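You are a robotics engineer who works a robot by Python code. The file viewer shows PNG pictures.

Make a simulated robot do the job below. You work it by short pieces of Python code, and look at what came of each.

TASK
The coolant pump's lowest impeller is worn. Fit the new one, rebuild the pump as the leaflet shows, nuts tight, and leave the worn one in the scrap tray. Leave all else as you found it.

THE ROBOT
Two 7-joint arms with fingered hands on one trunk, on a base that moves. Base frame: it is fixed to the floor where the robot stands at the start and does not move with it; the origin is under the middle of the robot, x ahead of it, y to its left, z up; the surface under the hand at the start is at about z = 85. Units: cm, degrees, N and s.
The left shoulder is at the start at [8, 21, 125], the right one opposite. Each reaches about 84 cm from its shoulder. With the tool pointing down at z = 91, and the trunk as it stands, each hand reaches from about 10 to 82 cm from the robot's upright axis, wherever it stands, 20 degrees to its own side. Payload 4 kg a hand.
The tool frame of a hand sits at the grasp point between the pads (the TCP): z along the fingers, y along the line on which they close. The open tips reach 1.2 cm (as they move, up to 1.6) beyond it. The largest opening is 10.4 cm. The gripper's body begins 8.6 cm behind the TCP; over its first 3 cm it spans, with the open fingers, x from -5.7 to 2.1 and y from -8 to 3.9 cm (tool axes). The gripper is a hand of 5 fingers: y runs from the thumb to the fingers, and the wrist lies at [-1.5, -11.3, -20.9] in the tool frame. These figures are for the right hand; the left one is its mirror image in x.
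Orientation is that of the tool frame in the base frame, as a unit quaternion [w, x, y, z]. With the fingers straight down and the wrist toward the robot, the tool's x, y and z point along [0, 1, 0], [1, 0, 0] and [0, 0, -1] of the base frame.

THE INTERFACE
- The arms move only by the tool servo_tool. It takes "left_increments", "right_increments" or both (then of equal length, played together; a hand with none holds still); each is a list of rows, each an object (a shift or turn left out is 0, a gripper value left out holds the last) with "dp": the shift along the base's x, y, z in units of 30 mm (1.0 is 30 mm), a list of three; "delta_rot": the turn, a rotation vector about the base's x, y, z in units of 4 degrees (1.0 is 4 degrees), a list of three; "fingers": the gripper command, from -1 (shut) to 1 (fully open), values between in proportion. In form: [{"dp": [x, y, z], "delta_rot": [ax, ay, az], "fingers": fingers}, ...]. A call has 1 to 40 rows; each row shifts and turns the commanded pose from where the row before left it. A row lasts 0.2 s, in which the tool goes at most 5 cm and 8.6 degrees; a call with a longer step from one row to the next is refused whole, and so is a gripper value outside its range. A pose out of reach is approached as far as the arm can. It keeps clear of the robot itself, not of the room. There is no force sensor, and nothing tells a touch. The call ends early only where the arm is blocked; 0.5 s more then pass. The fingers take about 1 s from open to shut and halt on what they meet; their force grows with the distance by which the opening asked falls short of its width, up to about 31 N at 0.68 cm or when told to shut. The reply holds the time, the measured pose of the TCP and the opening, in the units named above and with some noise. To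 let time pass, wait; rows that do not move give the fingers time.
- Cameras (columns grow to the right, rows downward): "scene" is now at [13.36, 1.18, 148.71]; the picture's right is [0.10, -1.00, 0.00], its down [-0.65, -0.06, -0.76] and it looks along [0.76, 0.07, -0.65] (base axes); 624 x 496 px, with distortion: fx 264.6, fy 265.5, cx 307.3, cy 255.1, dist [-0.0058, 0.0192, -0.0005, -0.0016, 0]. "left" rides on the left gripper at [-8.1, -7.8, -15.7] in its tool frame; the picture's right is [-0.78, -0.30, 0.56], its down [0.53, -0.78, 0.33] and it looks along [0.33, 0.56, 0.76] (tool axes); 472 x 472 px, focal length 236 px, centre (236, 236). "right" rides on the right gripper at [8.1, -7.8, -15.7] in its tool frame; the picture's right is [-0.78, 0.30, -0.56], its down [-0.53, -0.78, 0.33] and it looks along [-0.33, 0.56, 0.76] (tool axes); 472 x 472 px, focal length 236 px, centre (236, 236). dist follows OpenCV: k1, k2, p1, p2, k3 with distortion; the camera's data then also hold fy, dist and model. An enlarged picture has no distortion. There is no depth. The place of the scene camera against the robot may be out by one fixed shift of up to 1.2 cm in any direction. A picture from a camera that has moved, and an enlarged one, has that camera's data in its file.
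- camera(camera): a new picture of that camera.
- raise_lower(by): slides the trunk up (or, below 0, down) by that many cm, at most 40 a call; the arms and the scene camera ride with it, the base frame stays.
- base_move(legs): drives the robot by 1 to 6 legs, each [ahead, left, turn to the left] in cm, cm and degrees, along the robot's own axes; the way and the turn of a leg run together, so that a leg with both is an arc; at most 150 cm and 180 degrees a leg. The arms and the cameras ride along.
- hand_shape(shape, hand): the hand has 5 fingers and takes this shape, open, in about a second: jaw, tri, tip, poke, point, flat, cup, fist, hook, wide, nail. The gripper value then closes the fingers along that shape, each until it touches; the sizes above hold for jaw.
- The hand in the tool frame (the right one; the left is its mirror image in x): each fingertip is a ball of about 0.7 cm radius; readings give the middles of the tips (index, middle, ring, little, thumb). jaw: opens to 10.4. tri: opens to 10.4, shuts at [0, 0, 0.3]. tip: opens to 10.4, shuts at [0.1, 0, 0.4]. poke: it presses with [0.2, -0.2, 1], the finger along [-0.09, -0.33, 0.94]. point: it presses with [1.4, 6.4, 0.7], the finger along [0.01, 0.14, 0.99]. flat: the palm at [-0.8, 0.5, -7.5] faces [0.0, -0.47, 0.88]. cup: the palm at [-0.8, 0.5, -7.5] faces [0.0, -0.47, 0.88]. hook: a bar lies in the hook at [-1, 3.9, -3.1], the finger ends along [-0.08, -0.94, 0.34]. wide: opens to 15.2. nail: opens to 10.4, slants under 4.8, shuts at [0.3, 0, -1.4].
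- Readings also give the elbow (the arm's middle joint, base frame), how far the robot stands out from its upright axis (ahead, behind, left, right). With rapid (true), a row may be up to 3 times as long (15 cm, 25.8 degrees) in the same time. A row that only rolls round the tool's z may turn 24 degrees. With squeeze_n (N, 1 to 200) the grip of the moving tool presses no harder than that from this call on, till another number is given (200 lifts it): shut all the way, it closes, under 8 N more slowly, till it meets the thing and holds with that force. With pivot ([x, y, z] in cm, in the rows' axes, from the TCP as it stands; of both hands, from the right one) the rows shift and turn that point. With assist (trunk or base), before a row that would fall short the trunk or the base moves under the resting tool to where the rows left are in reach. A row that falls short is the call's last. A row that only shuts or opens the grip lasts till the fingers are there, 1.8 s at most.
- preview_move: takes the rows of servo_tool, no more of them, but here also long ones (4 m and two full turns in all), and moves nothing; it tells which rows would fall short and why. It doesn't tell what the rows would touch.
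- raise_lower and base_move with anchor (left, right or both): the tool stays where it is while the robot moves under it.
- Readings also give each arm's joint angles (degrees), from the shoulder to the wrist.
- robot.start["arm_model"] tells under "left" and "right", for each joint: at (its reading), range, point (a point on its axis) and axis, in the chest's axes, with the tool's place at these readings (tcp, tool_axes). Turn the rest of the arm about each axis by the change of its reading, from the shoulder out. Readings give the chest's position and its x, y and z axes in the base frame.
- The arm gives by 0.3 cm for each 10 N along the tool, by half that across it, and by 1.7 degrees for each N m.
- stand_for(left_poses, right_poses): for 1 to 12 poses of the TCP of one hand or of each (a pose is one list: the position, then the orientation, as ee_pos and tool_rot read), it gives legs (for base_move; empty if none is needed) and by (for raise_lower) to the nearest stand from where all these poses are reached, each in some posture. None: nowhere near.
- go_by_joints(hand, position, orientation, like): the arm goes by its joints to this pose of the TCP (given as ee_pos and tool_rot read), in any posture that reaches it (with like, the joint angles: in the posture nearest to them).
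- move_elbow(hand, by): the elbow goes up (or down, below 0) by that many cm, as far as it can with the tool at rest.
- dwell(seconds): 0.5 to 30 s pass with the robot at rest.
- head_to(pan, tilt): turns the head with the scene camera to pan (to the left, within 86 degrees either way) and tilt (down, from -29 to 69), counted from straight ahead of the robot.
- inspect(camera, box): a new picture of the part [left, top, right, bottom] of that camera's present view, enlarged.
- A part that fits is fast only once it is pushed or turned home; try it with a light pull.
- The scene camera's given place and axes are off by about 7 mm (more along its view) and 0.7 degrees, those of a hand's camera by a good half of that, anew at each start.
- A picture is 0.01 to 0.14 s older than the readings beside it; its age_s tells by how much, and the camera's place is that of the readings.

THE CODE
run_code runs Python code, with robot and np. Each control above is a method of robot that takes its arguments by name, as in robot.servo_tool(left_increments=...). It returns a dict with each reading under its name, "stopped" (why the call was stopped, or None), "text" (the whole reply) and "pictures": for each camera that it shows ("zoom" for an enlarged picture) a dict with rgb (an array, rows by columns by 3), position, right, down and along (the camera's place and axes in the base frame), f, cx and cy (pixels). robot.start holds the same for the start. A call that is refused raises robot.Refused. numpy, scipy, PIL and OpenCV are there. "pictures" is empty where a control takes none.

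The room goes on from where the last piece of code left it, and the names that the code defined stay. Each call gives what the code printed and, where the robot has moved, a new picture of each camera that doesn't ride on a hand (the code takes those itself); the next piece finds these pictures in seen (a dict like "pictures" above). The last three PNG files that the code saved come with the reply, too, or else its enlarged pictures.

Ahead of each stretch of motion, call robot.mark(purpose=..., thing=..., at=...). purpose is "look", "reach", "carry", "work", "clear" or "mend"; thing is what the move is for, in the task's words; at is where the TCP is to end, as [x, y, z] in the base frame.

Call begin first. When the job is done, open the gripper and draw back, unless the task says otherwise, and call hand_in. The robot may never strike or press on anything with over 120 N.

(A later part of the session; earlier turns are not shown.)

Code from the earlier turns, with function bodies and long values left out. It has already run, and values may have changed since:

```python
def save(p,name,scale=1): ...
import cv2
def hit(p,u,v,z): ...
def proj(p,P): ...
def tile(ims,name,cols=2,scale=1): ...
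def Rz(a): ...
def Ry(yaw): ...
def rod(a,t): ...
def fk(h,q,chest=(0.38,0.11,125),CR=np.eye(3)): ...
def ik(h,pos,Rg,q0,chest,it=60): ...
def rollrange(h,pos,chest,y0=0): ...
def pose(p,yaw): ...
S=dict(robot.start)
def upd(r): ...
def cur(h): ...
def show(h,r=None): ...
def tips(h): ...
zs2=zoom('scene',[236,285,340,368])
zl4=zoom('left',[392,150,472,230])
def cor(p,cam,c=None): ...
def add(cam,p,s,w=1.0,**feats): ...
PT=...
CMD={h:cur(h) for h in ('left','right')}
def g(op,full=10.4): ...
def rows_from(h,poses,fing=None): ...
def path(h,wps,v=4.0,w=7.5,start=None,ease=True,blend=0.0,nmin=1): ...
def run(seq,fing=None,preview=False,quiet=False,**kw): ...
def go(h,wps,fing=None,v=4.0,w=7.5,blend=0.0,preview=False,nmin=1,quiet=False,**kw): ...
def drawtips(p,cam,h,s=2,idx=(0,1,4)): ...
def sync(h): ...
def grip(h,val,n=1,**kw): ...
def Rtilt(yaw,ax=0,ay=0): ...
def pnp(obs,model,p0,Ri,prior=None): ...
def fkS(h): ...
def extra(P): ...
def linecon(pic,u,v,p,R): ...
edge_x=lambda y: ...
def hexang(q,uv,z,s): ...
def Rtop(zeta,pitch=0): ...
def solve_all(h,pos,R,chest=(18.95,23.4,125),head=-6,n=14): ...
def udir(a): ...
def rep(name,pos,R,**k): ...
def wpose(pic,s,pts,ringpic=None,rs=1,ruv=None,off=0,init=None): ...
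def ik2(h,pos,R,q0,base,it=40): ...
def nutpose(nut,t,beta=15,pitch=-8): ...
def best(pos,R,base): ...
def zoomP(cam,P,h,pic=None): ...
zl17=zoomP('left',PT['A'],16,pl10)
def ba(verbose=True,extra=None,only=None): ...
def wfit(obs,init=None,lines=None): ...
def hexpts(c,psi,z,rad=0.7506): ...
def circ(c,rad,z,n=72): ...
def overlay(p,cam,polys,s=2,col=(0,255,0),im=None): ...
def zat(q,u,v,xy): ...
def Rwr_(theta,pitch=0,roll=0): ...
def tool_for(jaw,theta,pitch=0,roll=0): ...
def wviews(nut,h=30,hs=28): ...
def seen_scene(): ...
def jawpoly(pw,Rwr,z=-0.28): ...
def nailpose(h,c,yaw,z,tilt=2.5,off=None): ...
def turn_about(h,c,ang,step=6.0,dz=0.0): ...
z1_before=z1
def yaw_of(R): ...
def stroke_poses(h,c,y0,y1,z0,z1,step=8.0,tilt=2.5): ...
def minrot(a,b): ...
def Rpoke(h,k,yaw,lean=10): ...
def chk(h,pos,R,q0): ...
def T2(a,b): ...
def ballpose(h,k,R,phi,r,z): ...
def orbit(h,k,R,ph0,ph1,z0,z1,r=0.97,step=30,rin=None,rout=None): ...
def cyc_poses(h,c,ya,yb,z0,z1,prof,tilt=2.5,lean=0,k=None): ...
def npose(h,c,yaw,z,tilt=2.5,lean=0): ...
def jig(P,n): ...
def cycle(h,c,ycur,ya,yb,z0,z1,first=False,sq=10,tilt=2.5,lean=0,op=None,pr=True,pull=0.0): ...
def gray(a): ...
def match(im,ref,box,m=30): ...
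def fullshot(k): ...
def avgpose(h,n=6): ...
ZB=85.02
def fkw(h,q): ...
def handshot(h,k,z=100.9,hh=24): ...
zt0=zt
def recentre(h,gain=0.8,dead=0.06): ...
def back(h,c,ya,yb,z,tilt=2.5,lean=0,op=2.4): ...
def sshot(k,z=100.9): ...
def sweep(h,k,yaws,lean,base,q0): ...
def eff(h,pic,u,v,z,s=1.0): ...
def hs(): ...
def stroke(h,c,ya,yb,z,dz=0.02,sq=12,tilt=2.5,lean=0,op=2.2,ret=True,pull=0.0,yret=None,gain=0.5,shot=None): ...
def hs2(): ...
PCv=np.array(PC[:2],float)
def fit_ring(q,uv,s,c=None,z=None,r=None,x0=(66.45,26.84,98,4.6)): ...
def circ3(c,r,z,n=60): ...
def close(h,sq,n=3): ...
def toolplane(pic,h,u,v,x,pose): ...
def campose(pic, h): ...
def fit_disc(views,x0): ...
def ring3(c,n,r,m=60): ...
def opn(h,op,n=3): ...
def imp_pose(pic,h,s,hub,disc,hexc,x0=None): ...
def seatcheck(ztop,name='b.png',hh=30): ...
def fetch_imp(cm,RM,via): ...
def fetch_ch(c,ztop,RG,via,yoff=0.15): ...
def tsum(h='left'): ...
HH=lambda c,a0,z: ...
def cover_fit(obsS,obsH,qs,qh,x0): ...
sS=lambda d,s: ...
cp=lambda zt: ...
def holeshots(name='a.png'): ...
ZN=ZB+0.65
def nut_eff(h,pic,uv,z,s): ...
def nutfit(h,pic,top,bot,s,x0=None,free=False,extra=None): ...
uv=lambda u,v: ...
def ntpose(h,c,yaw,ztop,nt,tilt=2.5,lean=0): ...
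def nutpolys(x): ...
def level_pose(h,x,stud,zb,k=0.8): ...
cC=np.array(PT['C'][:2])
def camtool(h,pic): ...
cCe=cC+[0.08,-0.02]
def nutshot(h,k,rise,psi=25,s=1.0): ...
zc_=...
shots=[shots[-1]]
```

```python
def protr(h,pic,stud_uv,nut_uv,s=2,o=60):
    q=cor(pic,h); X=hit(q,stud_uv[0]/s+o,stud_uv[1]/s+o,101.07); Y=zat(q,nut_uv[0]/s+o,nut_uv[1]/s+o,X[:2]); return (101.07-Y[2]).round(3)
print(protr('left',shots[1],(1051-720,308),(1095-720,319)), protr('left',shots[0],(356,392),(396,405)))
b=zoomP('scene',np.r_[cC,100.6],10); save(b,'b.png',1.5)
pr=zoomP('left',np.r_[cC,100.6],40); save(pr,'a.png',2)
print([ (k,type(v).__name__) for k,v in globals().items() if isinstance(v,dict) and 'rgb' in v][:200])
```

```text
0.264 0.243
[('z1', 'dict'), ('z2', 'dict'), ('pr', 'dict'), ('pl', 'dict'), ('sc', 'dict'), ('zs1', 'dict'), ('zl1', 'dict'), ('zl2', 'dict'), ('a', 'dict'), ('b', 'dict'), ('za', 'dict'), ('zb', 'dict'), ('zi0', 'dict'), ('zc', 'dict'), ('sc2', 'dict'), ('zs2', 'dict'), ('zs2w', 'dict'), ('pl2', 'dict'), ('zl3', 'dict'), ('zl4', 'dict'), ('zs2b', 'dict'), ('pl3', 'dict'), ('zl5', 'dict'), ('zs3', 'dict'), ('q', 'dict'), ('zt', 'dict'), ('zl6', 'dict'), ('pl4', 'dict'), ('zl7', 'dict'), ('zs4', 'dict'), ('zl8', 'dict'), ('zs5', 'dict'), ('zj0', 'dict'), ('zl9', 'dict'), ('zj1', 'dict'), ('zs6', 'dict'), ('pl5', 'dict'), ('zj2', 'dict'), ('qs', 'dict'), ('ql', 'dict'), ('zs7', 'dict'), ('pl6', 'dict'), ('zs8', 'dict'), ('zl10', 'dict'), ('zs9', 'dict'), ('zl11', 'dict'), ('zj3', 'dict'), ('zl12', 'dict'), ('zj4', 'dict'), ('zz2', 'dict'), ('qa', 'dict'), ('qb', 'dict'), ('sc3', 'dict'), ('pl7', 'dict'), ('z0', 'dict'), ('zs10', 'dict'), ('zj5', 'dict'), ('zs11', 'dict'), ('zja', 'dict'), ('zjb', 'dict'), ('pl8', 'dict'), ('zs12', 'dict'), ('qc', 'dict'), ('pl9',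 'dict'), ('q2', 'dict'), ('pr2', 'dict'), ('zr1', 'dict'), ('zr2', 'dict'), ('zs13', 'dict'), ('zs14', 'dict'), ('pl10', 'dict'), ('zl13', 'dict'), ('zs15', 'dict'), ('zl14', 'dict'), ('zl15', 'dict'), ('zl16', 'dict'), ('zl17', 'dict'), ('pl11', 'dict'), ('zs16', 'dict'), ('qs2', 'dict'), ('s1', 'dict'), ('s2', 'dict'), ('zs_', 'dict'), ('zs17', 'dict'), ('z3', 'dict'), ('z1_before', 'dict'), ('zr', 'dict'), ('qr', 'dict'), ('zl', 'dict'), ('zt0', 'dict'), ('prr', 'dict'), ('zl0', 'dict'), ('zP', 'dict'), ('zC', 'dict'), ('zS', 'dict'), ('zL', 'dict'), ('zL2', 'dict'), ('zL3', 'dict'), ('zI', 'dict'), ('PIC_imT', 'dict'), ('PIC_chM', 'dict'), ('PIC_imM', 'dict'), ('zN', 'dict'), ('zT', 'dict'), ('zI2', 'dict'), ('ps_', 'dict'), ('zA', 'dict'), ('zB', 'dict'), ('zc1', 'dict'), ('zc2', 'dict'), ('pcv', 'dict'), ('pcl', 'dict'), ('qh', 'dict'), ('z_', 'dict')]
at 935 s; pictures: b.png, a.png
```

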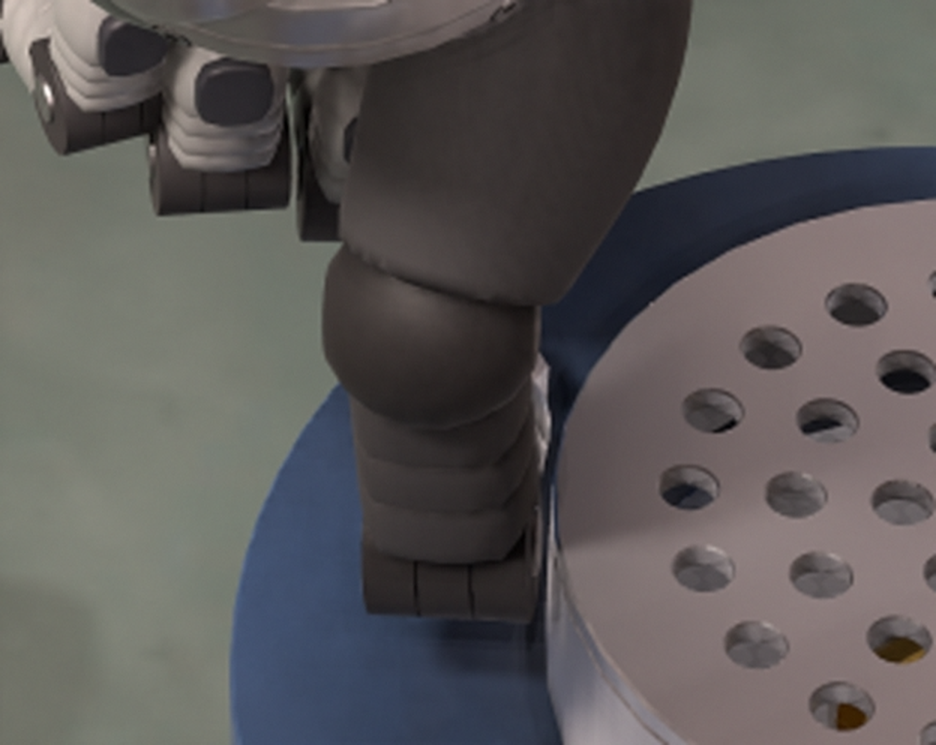

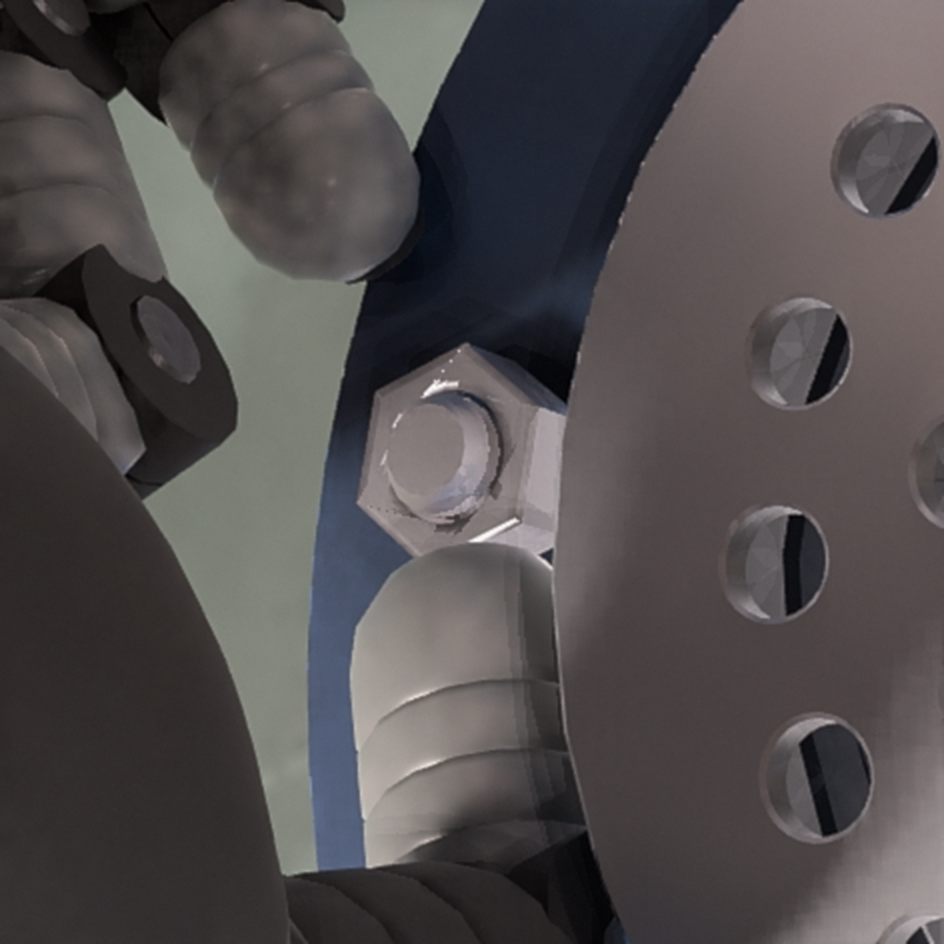

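```python
names=[k for k,v in globals().items() if isinstance(v,dict) and 'rgb' in v and k not in ('pr','pl','a','b','q','qs','ql','qa','qb','qc','q2','qs2','qr','qh')]
ims=[]
for k in names[:77]:
    im=cv2.resize(globals()[k]['rgb'],(180,150),interpolation=cv2.INTER_AREA).copy(); cv2.putText(im,k,(3,14),cv2.FONT_HERSHEY_SIMPLEX,0.5,(255,255,0),1); ims.append(im)
tile(ims,'a.png',cols=10)
```

```text
at 935 s; pictures: a.png
```

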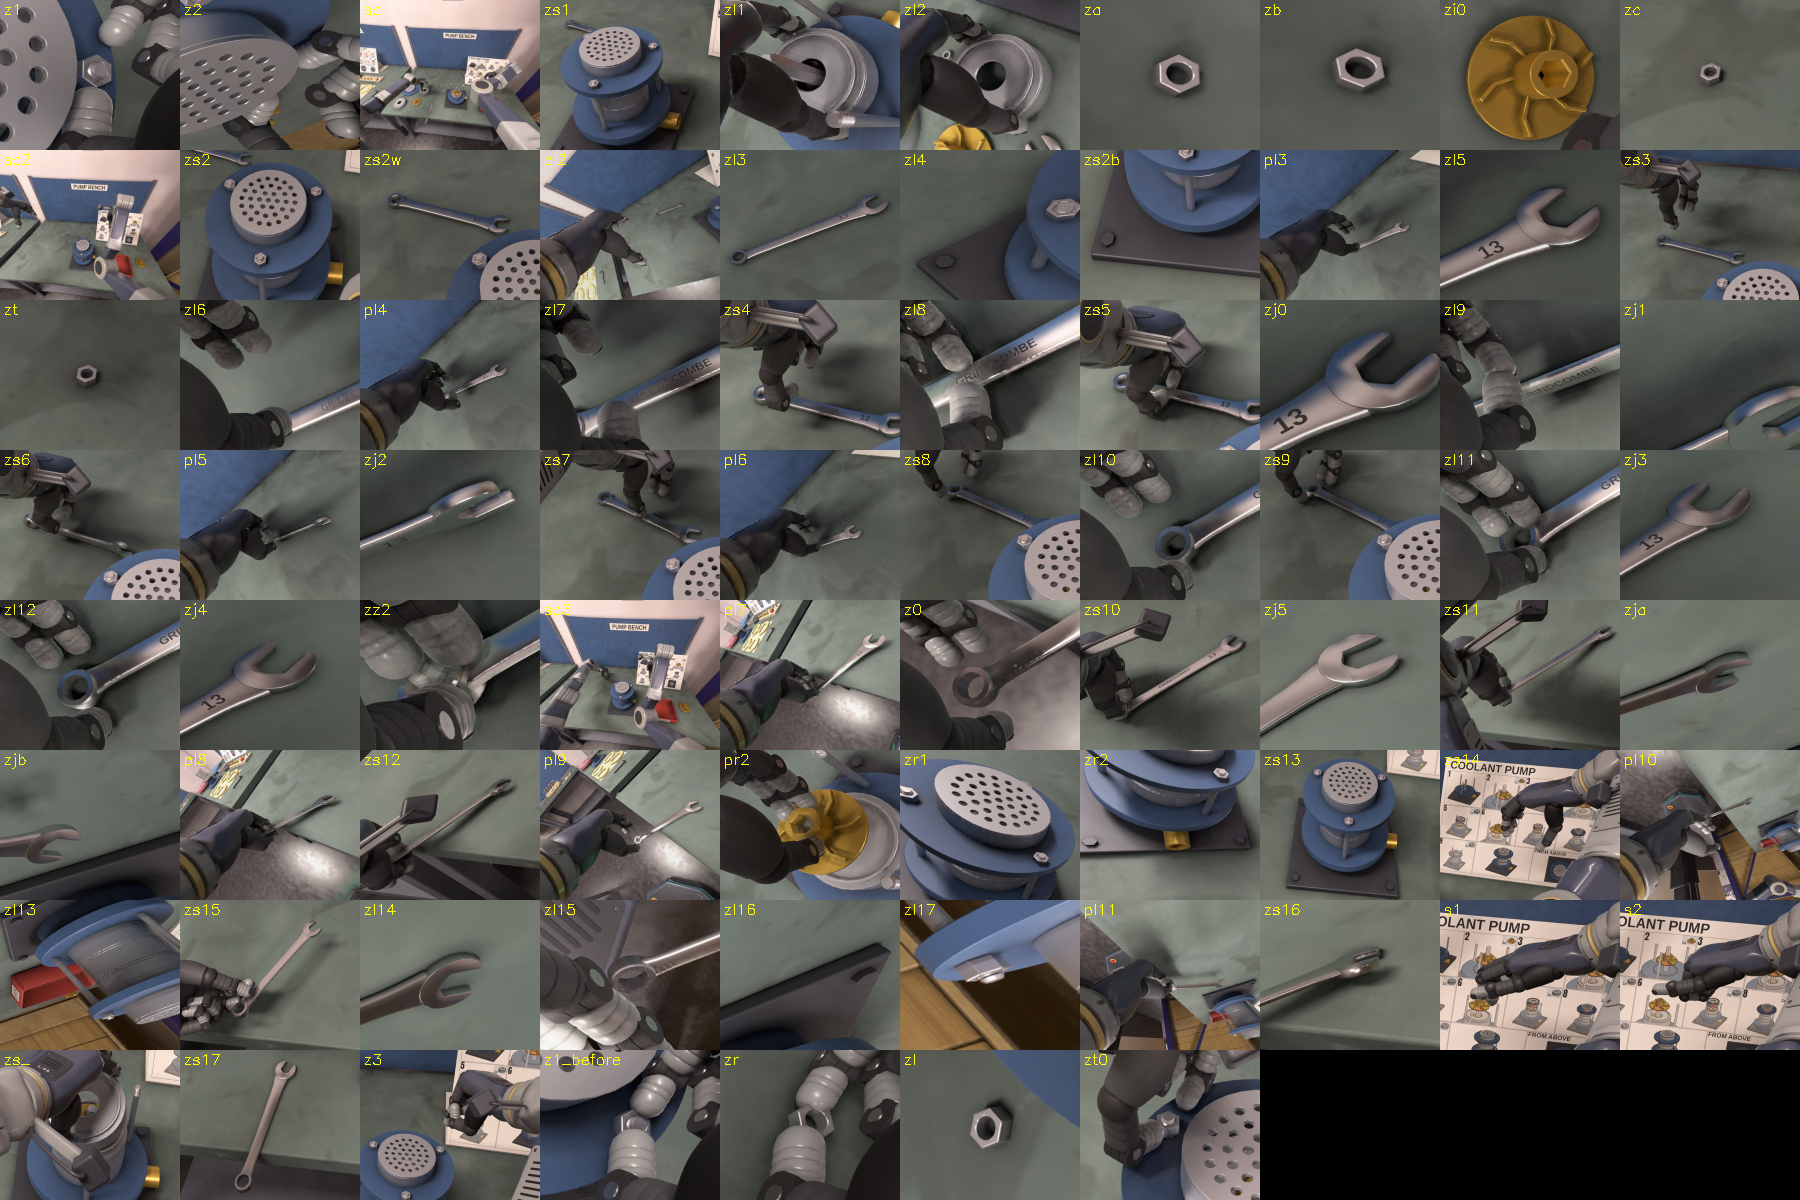

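```python
tile([cv2.resize(zl4['rgb'][100:280,300:472],None,fx=4,fy=4,interpolation=cv2.INTER_CUBIC),cv2.resize(zl17['rgb'][130:310,140:320],None,fx=4,fy=4,interpolation=cv2.INTER_CUBIC),cv2.resize(z1_before['rgb'][150:330,150:330],None,fx=4,fy=4,interpolation=cv2.INTER_CUBIC),cv2.resize(zt0['rgb'][160:340,220:400],None,fx=4,fy=4,interpolation=cv2.INTER_CUBIC)],'a.png',cols=2)
save(zs2,'b.png',2.4)
```

```text
at 935 s; pictures: a.png, b.png
```

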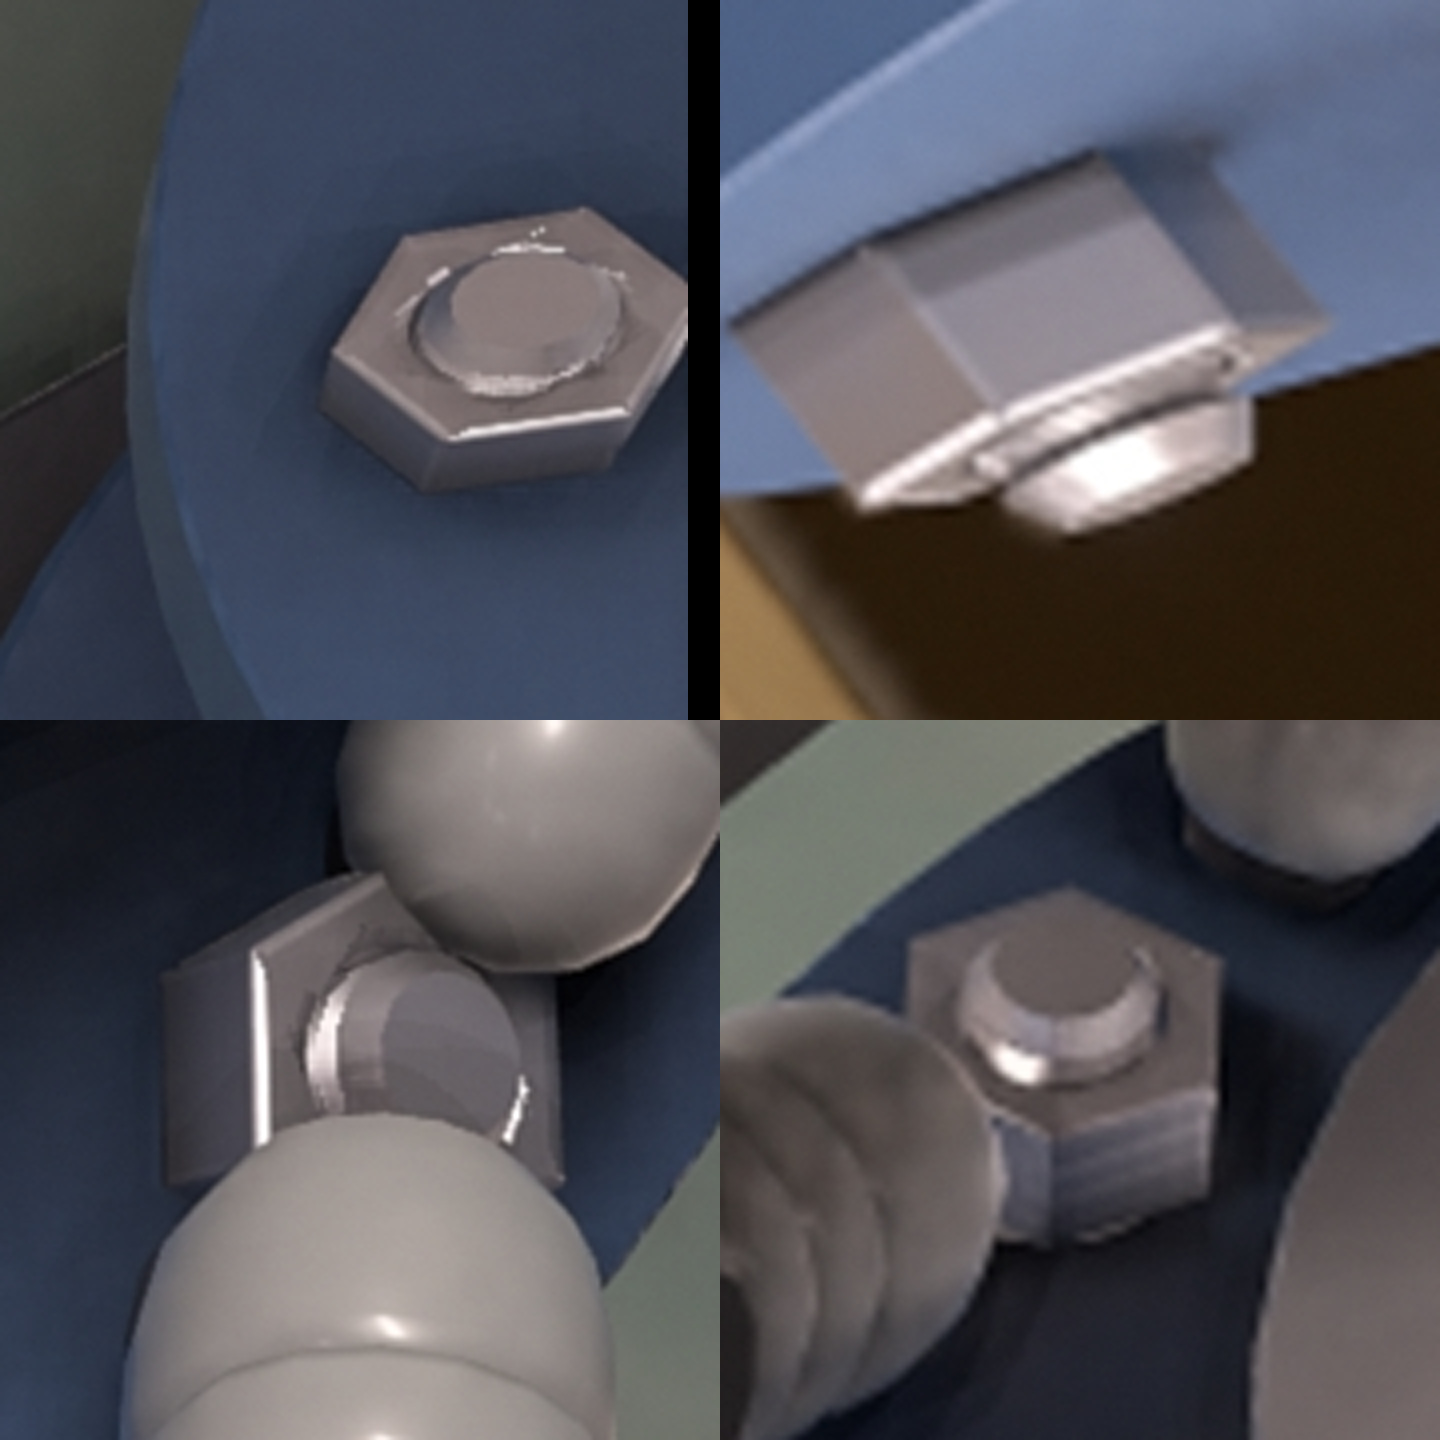

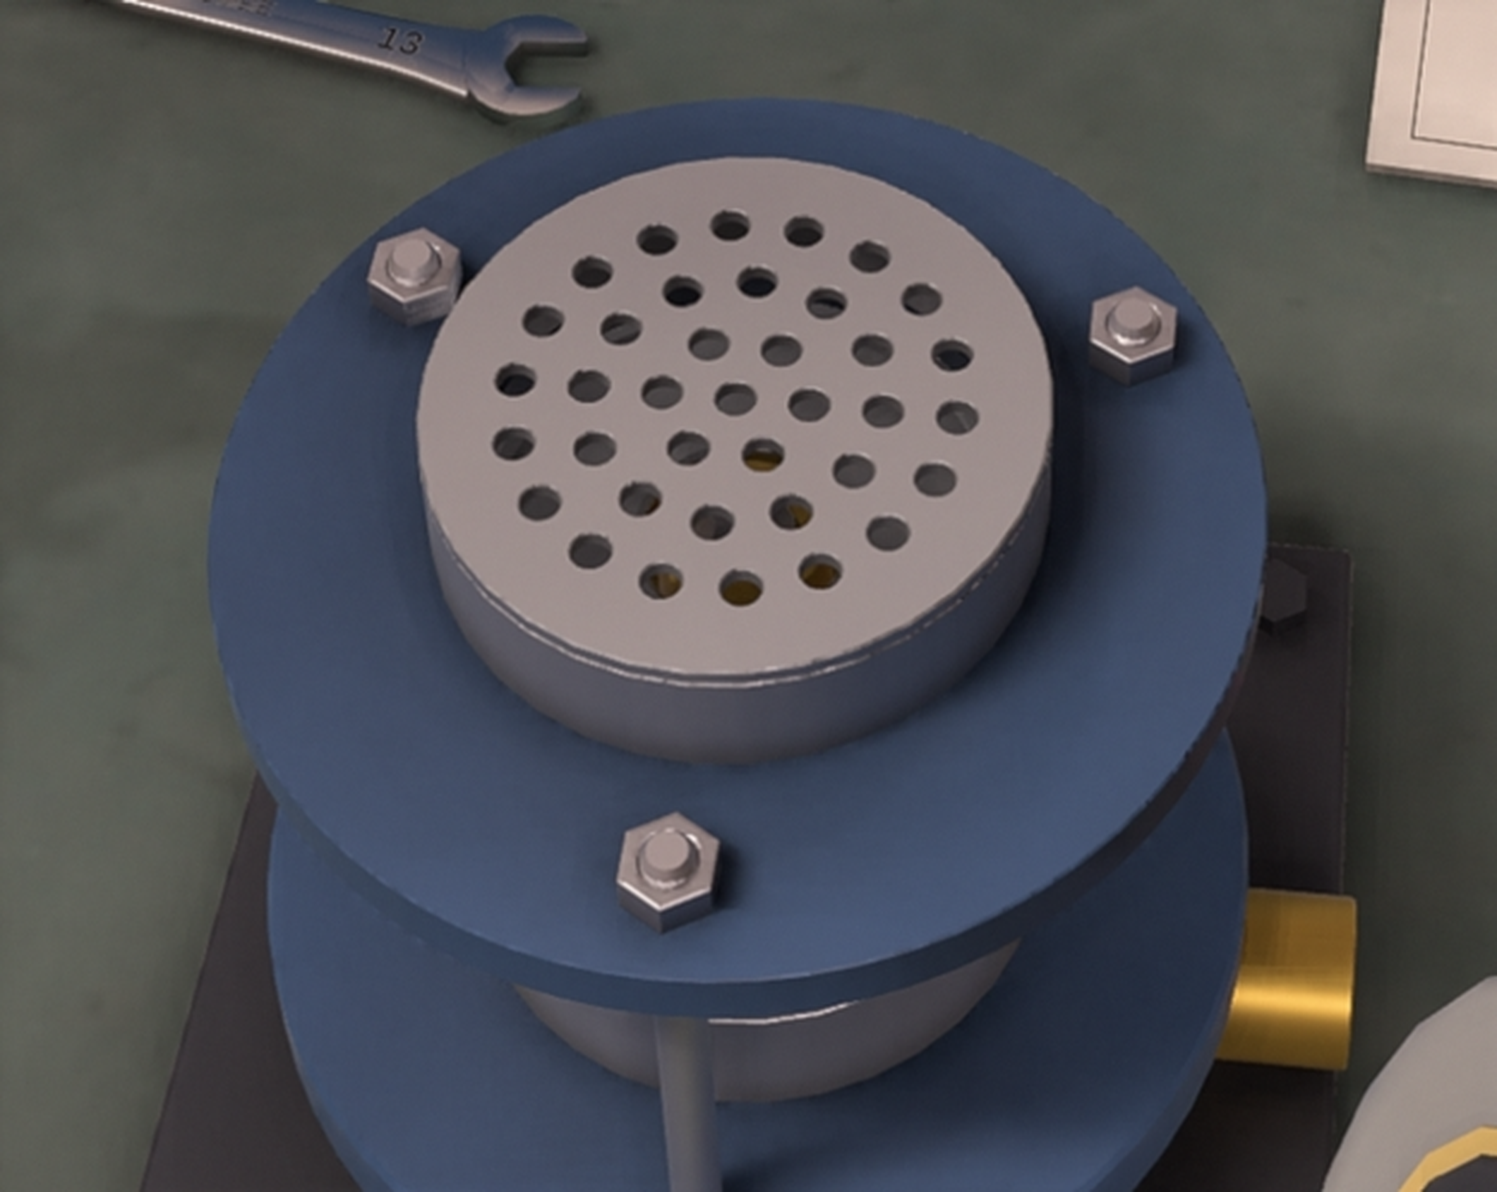

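```python
shots=[shots[-1]]
stroke('left',cCe,-5,-65,zc_,dz=0,sq=18)
shots.append(nutshot('left','C',0))
tile([s_['rgb'][60:420,60:420] for s_ in shots],'a.png',cols=2,scale=2)
```

```text
t 939.7 corr [ 0.07 -0.05  0.13] now [-0.    0.11 -0.03] open 2.21 stop None
at 940 s; pictures: scene, a.png
```

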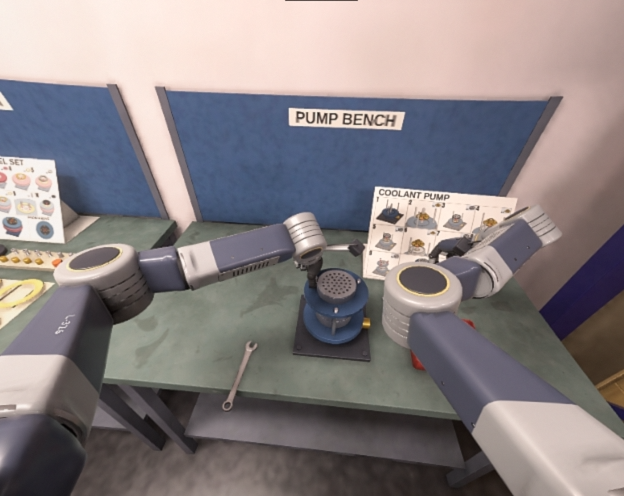

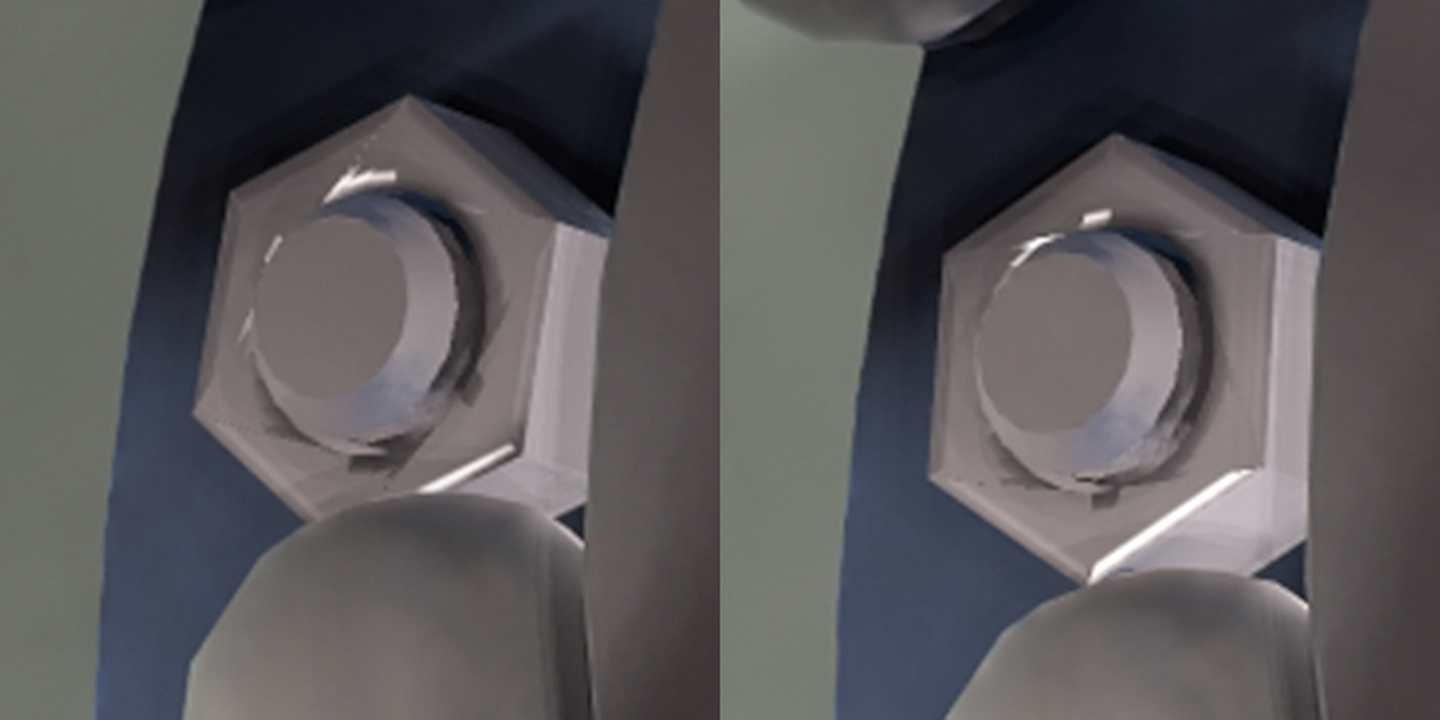

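```python
print(protr('left',shots[1],(1056-720,342),(1102-720,358)))
shots=[shots[-1]]
stroke('left',cCe,-5,-65,zc_,dz=0,sq=18)
shots.append(nutshot('left','C',0))
tile([s_['rgb'][60:420,60:420] for s_ in shots],'a.png',cols=2,scale=2)
```

```text
0.28
t 944.8 corr [-0.    0.11 -0.03] now [-0.01 -0.01 -0.15] open 2.27 stop None
at 945 s; pictures: scene, a.png
```

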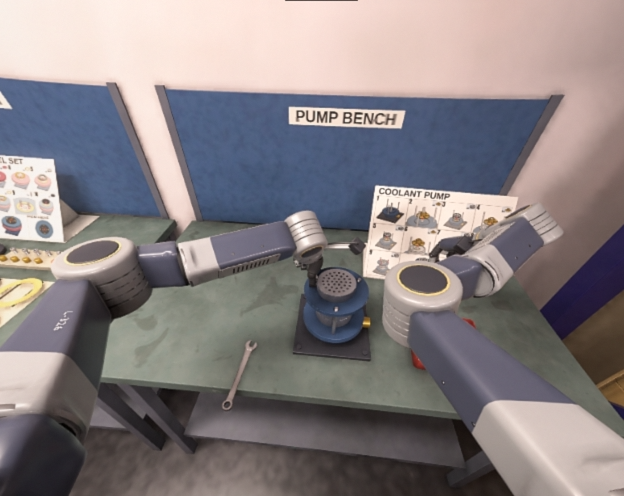

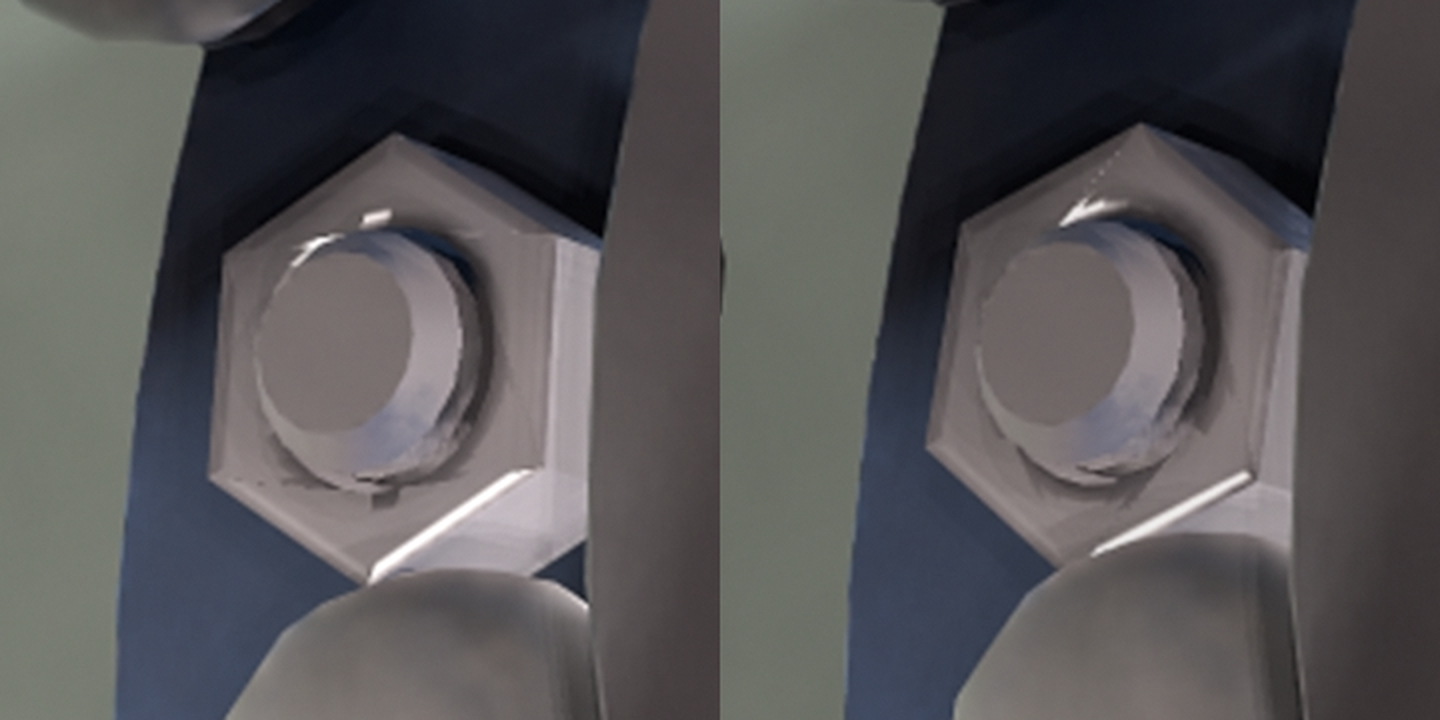

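```python
print(protr('left',shots[1],(1057-720,335),(1107-720,350)))
ims=[]
for k in 'AB':
    z_=zoomP('scene',np.r_[PT[k][:2],100.5],10)
    ims.append(overlay(z_,'scene',[circ3(PT[k],0.3,101.07),circ3(PT[k],0.625,100.2)],s=1)[100:400,160:460])
for k in 'AB':
    z_=zoomP('left',np.r_[PT[k][:2],100.5],20)
    ims.append(overlay(z_,'left',[circ3(PT[k],0.3,101.07),circ3(PT[k],0.625,100.2)],s=1)[86:386,86:386])
tile(ims,'a.png',cols=4,scale=1.5)
```

```text
0.299
at 945 s; pictures: a.png
```

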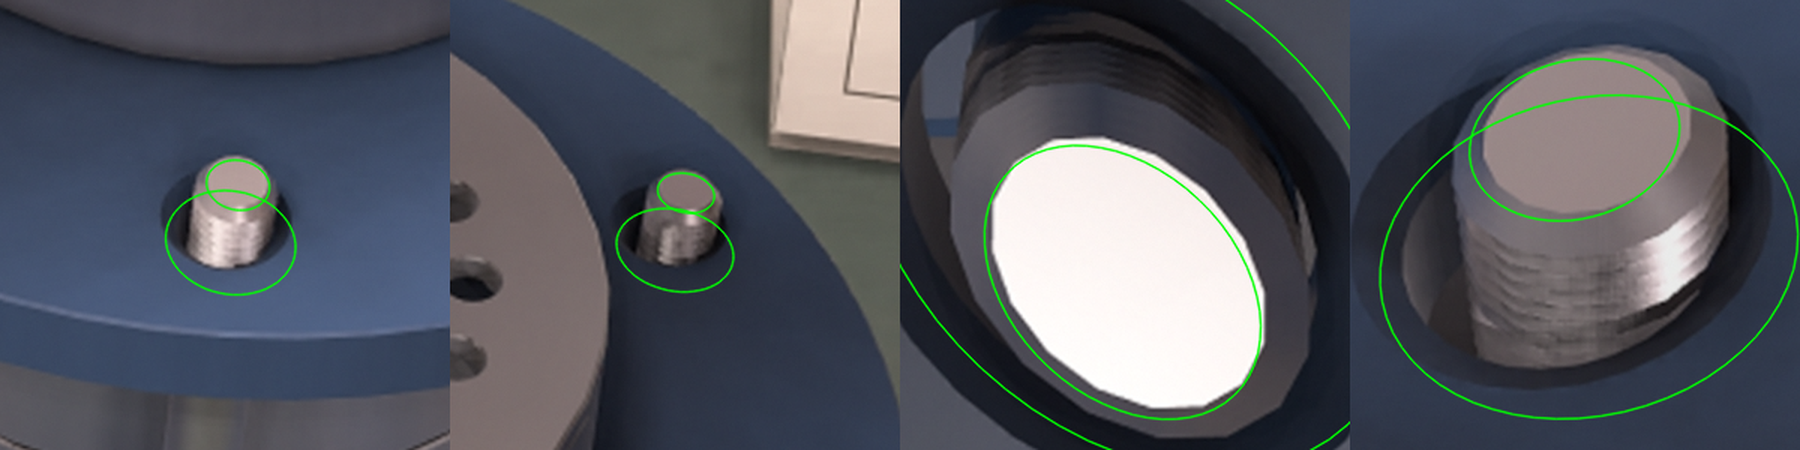

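```python
from scipy.ndimage import map_coordinates, gaussian_filter1d
def edge_h(pic,ang=174.2,R_=8.0,span=8):
    """apparent height of the flange's upper front edge, and of stud A's top, from the scene zoom"""
    q=cor(pic,'scene'); G=pic['rgb'].astype(float).mean(2); zs=np.arange(99.9,101.2,0.01); prof=[]
    for z in zs:
        a=np.radians(ang+np.linspace(-span,span,25)); P=np.c_[PCv[0]+R_*np.cos(a),PCv[1]+R_*np.sin(a),np.full(25,z)]
        uv=proj(q,P); prof.append(map_coordinates(G,[uv[:,1]-0.5,uv[:,0]-0.5],order=1).mean())
    d=gaussian_filter1d(np.array(prof),2,order=1); ze=zs[np.argmax(d)]
    zs2_=np.arange(100.7,101.6,0.01); prof=[]
    for z in zs2_:
        a=np.radians(np.linspace(-30,30,11)-6); P=np.c_[PT['A'][0]+0.4*np.cos(a),PT['A'][1]+0.4*np.sin(a),np.full(11,z)]
        uv=proj(q,P); prof.append(map_coordinates(pic['rgb'][:,:,0].astype(float),[uv[:,1]-0.5,uv[:,0]-0.5],order=1).mean())
    d=gaussian_filter1d(np.array(prof),2,order=1); zr=zs2_[np.argmin(d)]
    return round(ze,2),round(zr,2),round(zr-ze,2)
def Aview():
    z_=zoomP('scene',np.r_[PT['A'][:2],100.2],20); return z_,edge_h(z_)
z_,m=Aview(); print('now',m); views=[z_]
robot.mark(purpose='mend',thing='nut',at=[70.4,32.4,99.8])
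b_,fb=back('left',cCe,-5,-66,zc_,op=2.2); run({'left':b_},quiet=True,rapid=True)
for i in range(2):
    stroke('left',cCe,-66,-6,zc_,dz=0.0,sq=16)
    z_,m=Aview(); print(i,m); views.append(z_)
tile([v['rgb'][130:380,190:440] for v in views],'a.png',cols=3,scale=2)
```

```text
now (np.float64(100.54), np.float64(100.99), np.float64(0.45))
t 951.5 corr [-0.12  0.   -0.18] now [ 0.   -0.08 -0.19] open 2.2 stop None
0 (np.float64(100.48), np.float64(100.99), np.float64(0.51))
t 955.9 corr [ 0.   -0.08 -0.19] now [ 0.01 -0.06 -0.05] open 2.22 stop None
1 (np.float64(100.34), np.float64(101.0), np.float64(0.66))
at 956 s; pictures: scene, a.png
```

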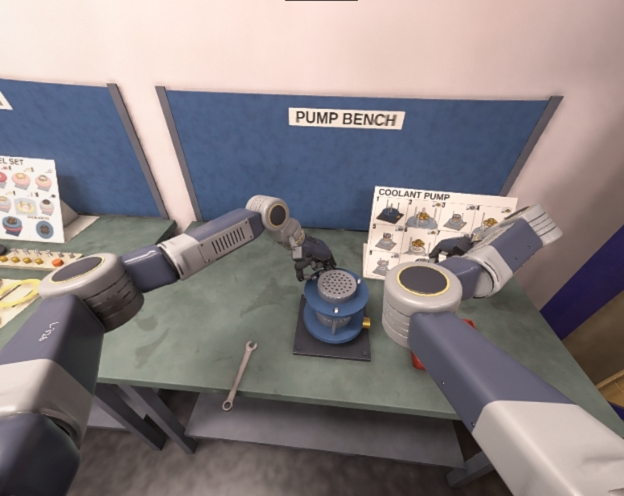

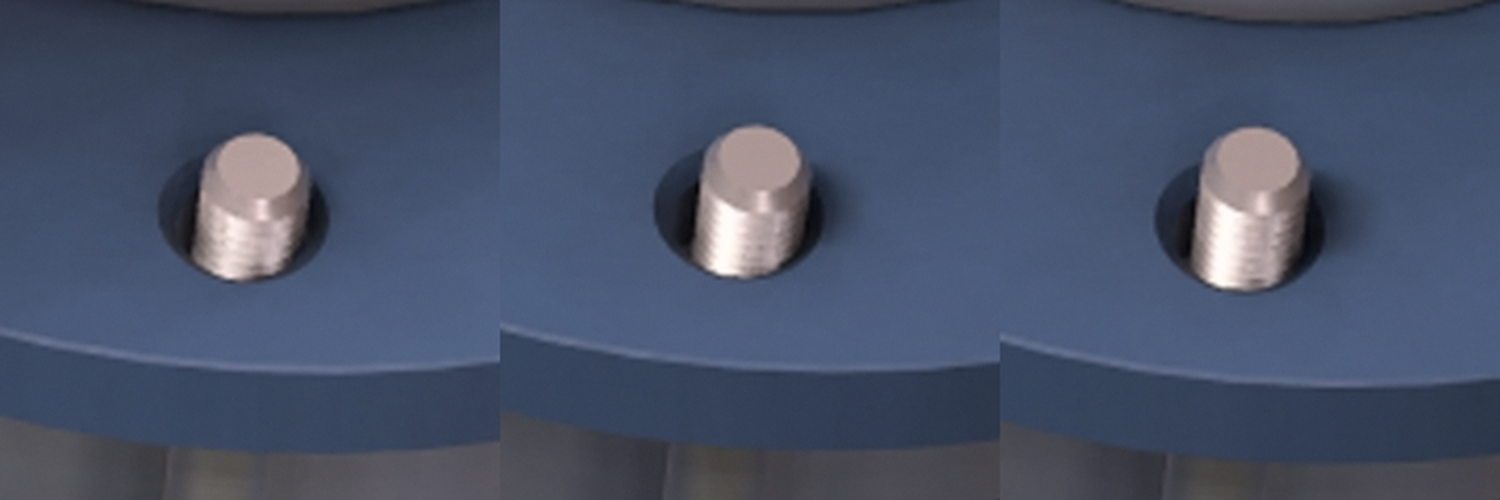

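```python
holeshots()
zC_=nutshot('left','C',0); save(zC_,'b.png',2)
```

```text
at 956 s; pictures: a.png, b.png
```

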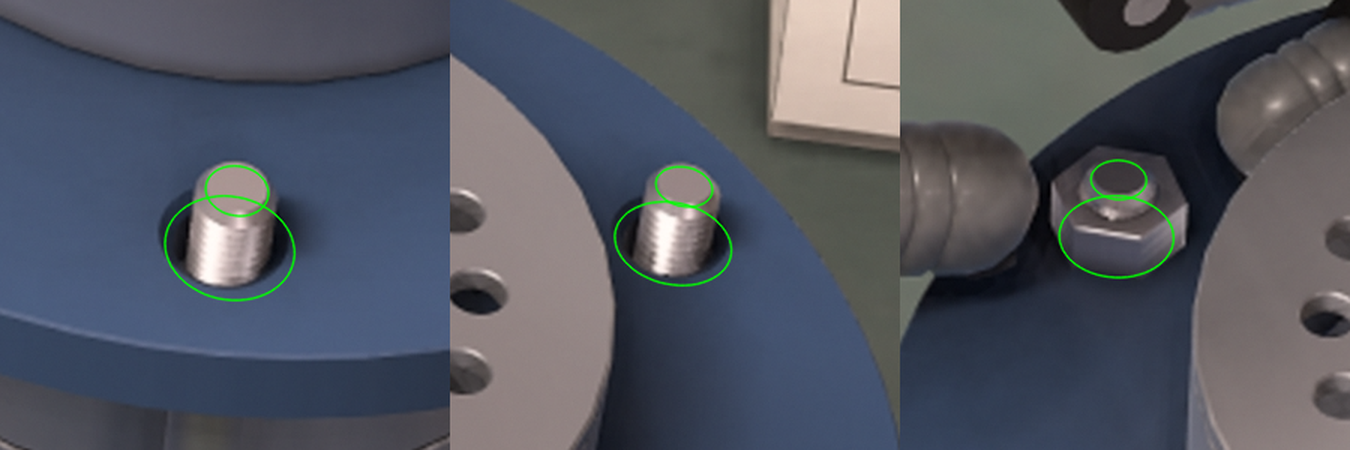

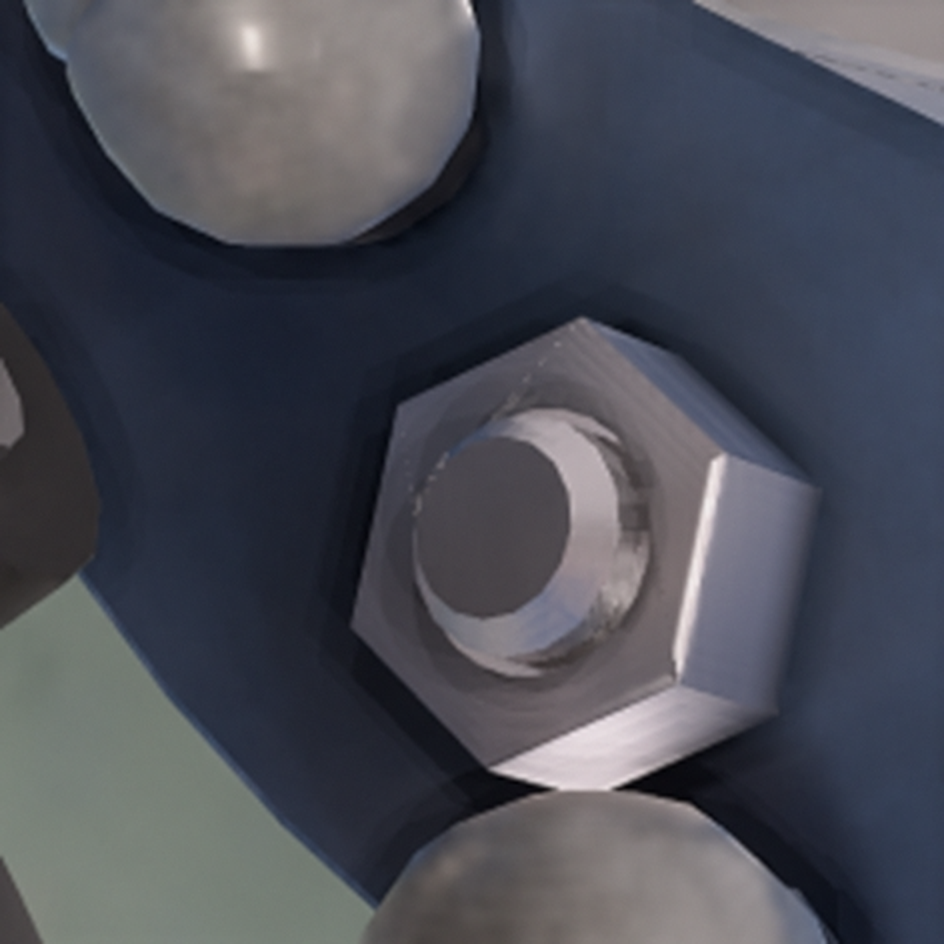

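```python
print(hexang(cor(zC_,'left'),[(584,317),(728,456),(680,685),(490,768),(351,625),(398,404)],100.8,2), protr('left',zC_,(493,527),(538.5,542.5),2,0))
stroke('left',cCe,-66,-6,zc_+0.08,dz=0.0,sq=14,ret=False)
Pq=CMD['left']
run({'left':[Pq,Pq]},{'left':g(2.4)},quiet=True)
zC_=nutshot('left','C',0)
upd(robot.hand_shape(shape='nail',hand='right')); sync('right')
nB=np.array([76.43,9.48]); yB=24.0
robot.mark(purpose='reach',thing='nut',at=[*npose('right',nB,yB,ZB+0.9)[0].round(1)])
Ph=npose('right',nB,yB,ZB+3.2)
pr_=path('right',[(Ph[0]+[0,0,9],Ph[1]),Ph],v=3.2,blend=1.0)
pl_=path('left',[(Pq[0]+[0,0.5,4.5],Pq[1]),(np.array([71,62,105.]),Pq[1])],v=4.2,blend=0.8)
run({'left':pl_,'right':pr_},{'right':g(2.3)},squeeze_n=6)
print(S['right_fingertips'])
pr=zoomP('right',np.r_[nB,ZN+1],40)
im=overlay(pr,'right',[hexpts(nB,54,ZN)],s=2.2); save({'rgb':im},'b.png')
holeshots(); print(Aview()[1])
```

```text
(array([70.19, 32.37]), np.float64(16.790169384316986), np.float64(0.7467486280129978)) 0.277
t 958.8 corr [ 0.01 -0.06 -0.05] now [0.04 0.05 0.03] open 0.58 stop None
left t 964.6 pos [ 71.06  62.01 105.13] yaw -6.0 tilt 2.5 open 2.44 q [59.8, 87.9, -86.6, 82.9, 73.0, -61.4, 26.2] elbow [35.23, 80.92, 125.03] 
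   meas-cmd [0.06 0.01 0.13] [-0.21  0.03  0.  ]
right t 964.6 pos [76.73  9.55 86.6 ] yaw 23.9 tilt 2.8 open 2.29 q [-12.9, 69.7, 86.6, 32.9, -44.2, -55.5, -64.7] elbow [42.37, 18.89, 116.04] 
   meas-cmd [ 0.11  0.39 -0.22] [-0.48  0.05 -0.07]
[[0.33, 1.93, -1.35], [-0.89, -0.36, -4.66], [-2.51, -0.69, -5.43], [-3.55, -0.79, -6.21], [0.24, -1.93, -1.51]]
(np.float64(100.3), np.float64(101.0), np.float64(0.7))
at 965 s; pictures: scene, b.png, a.png
```

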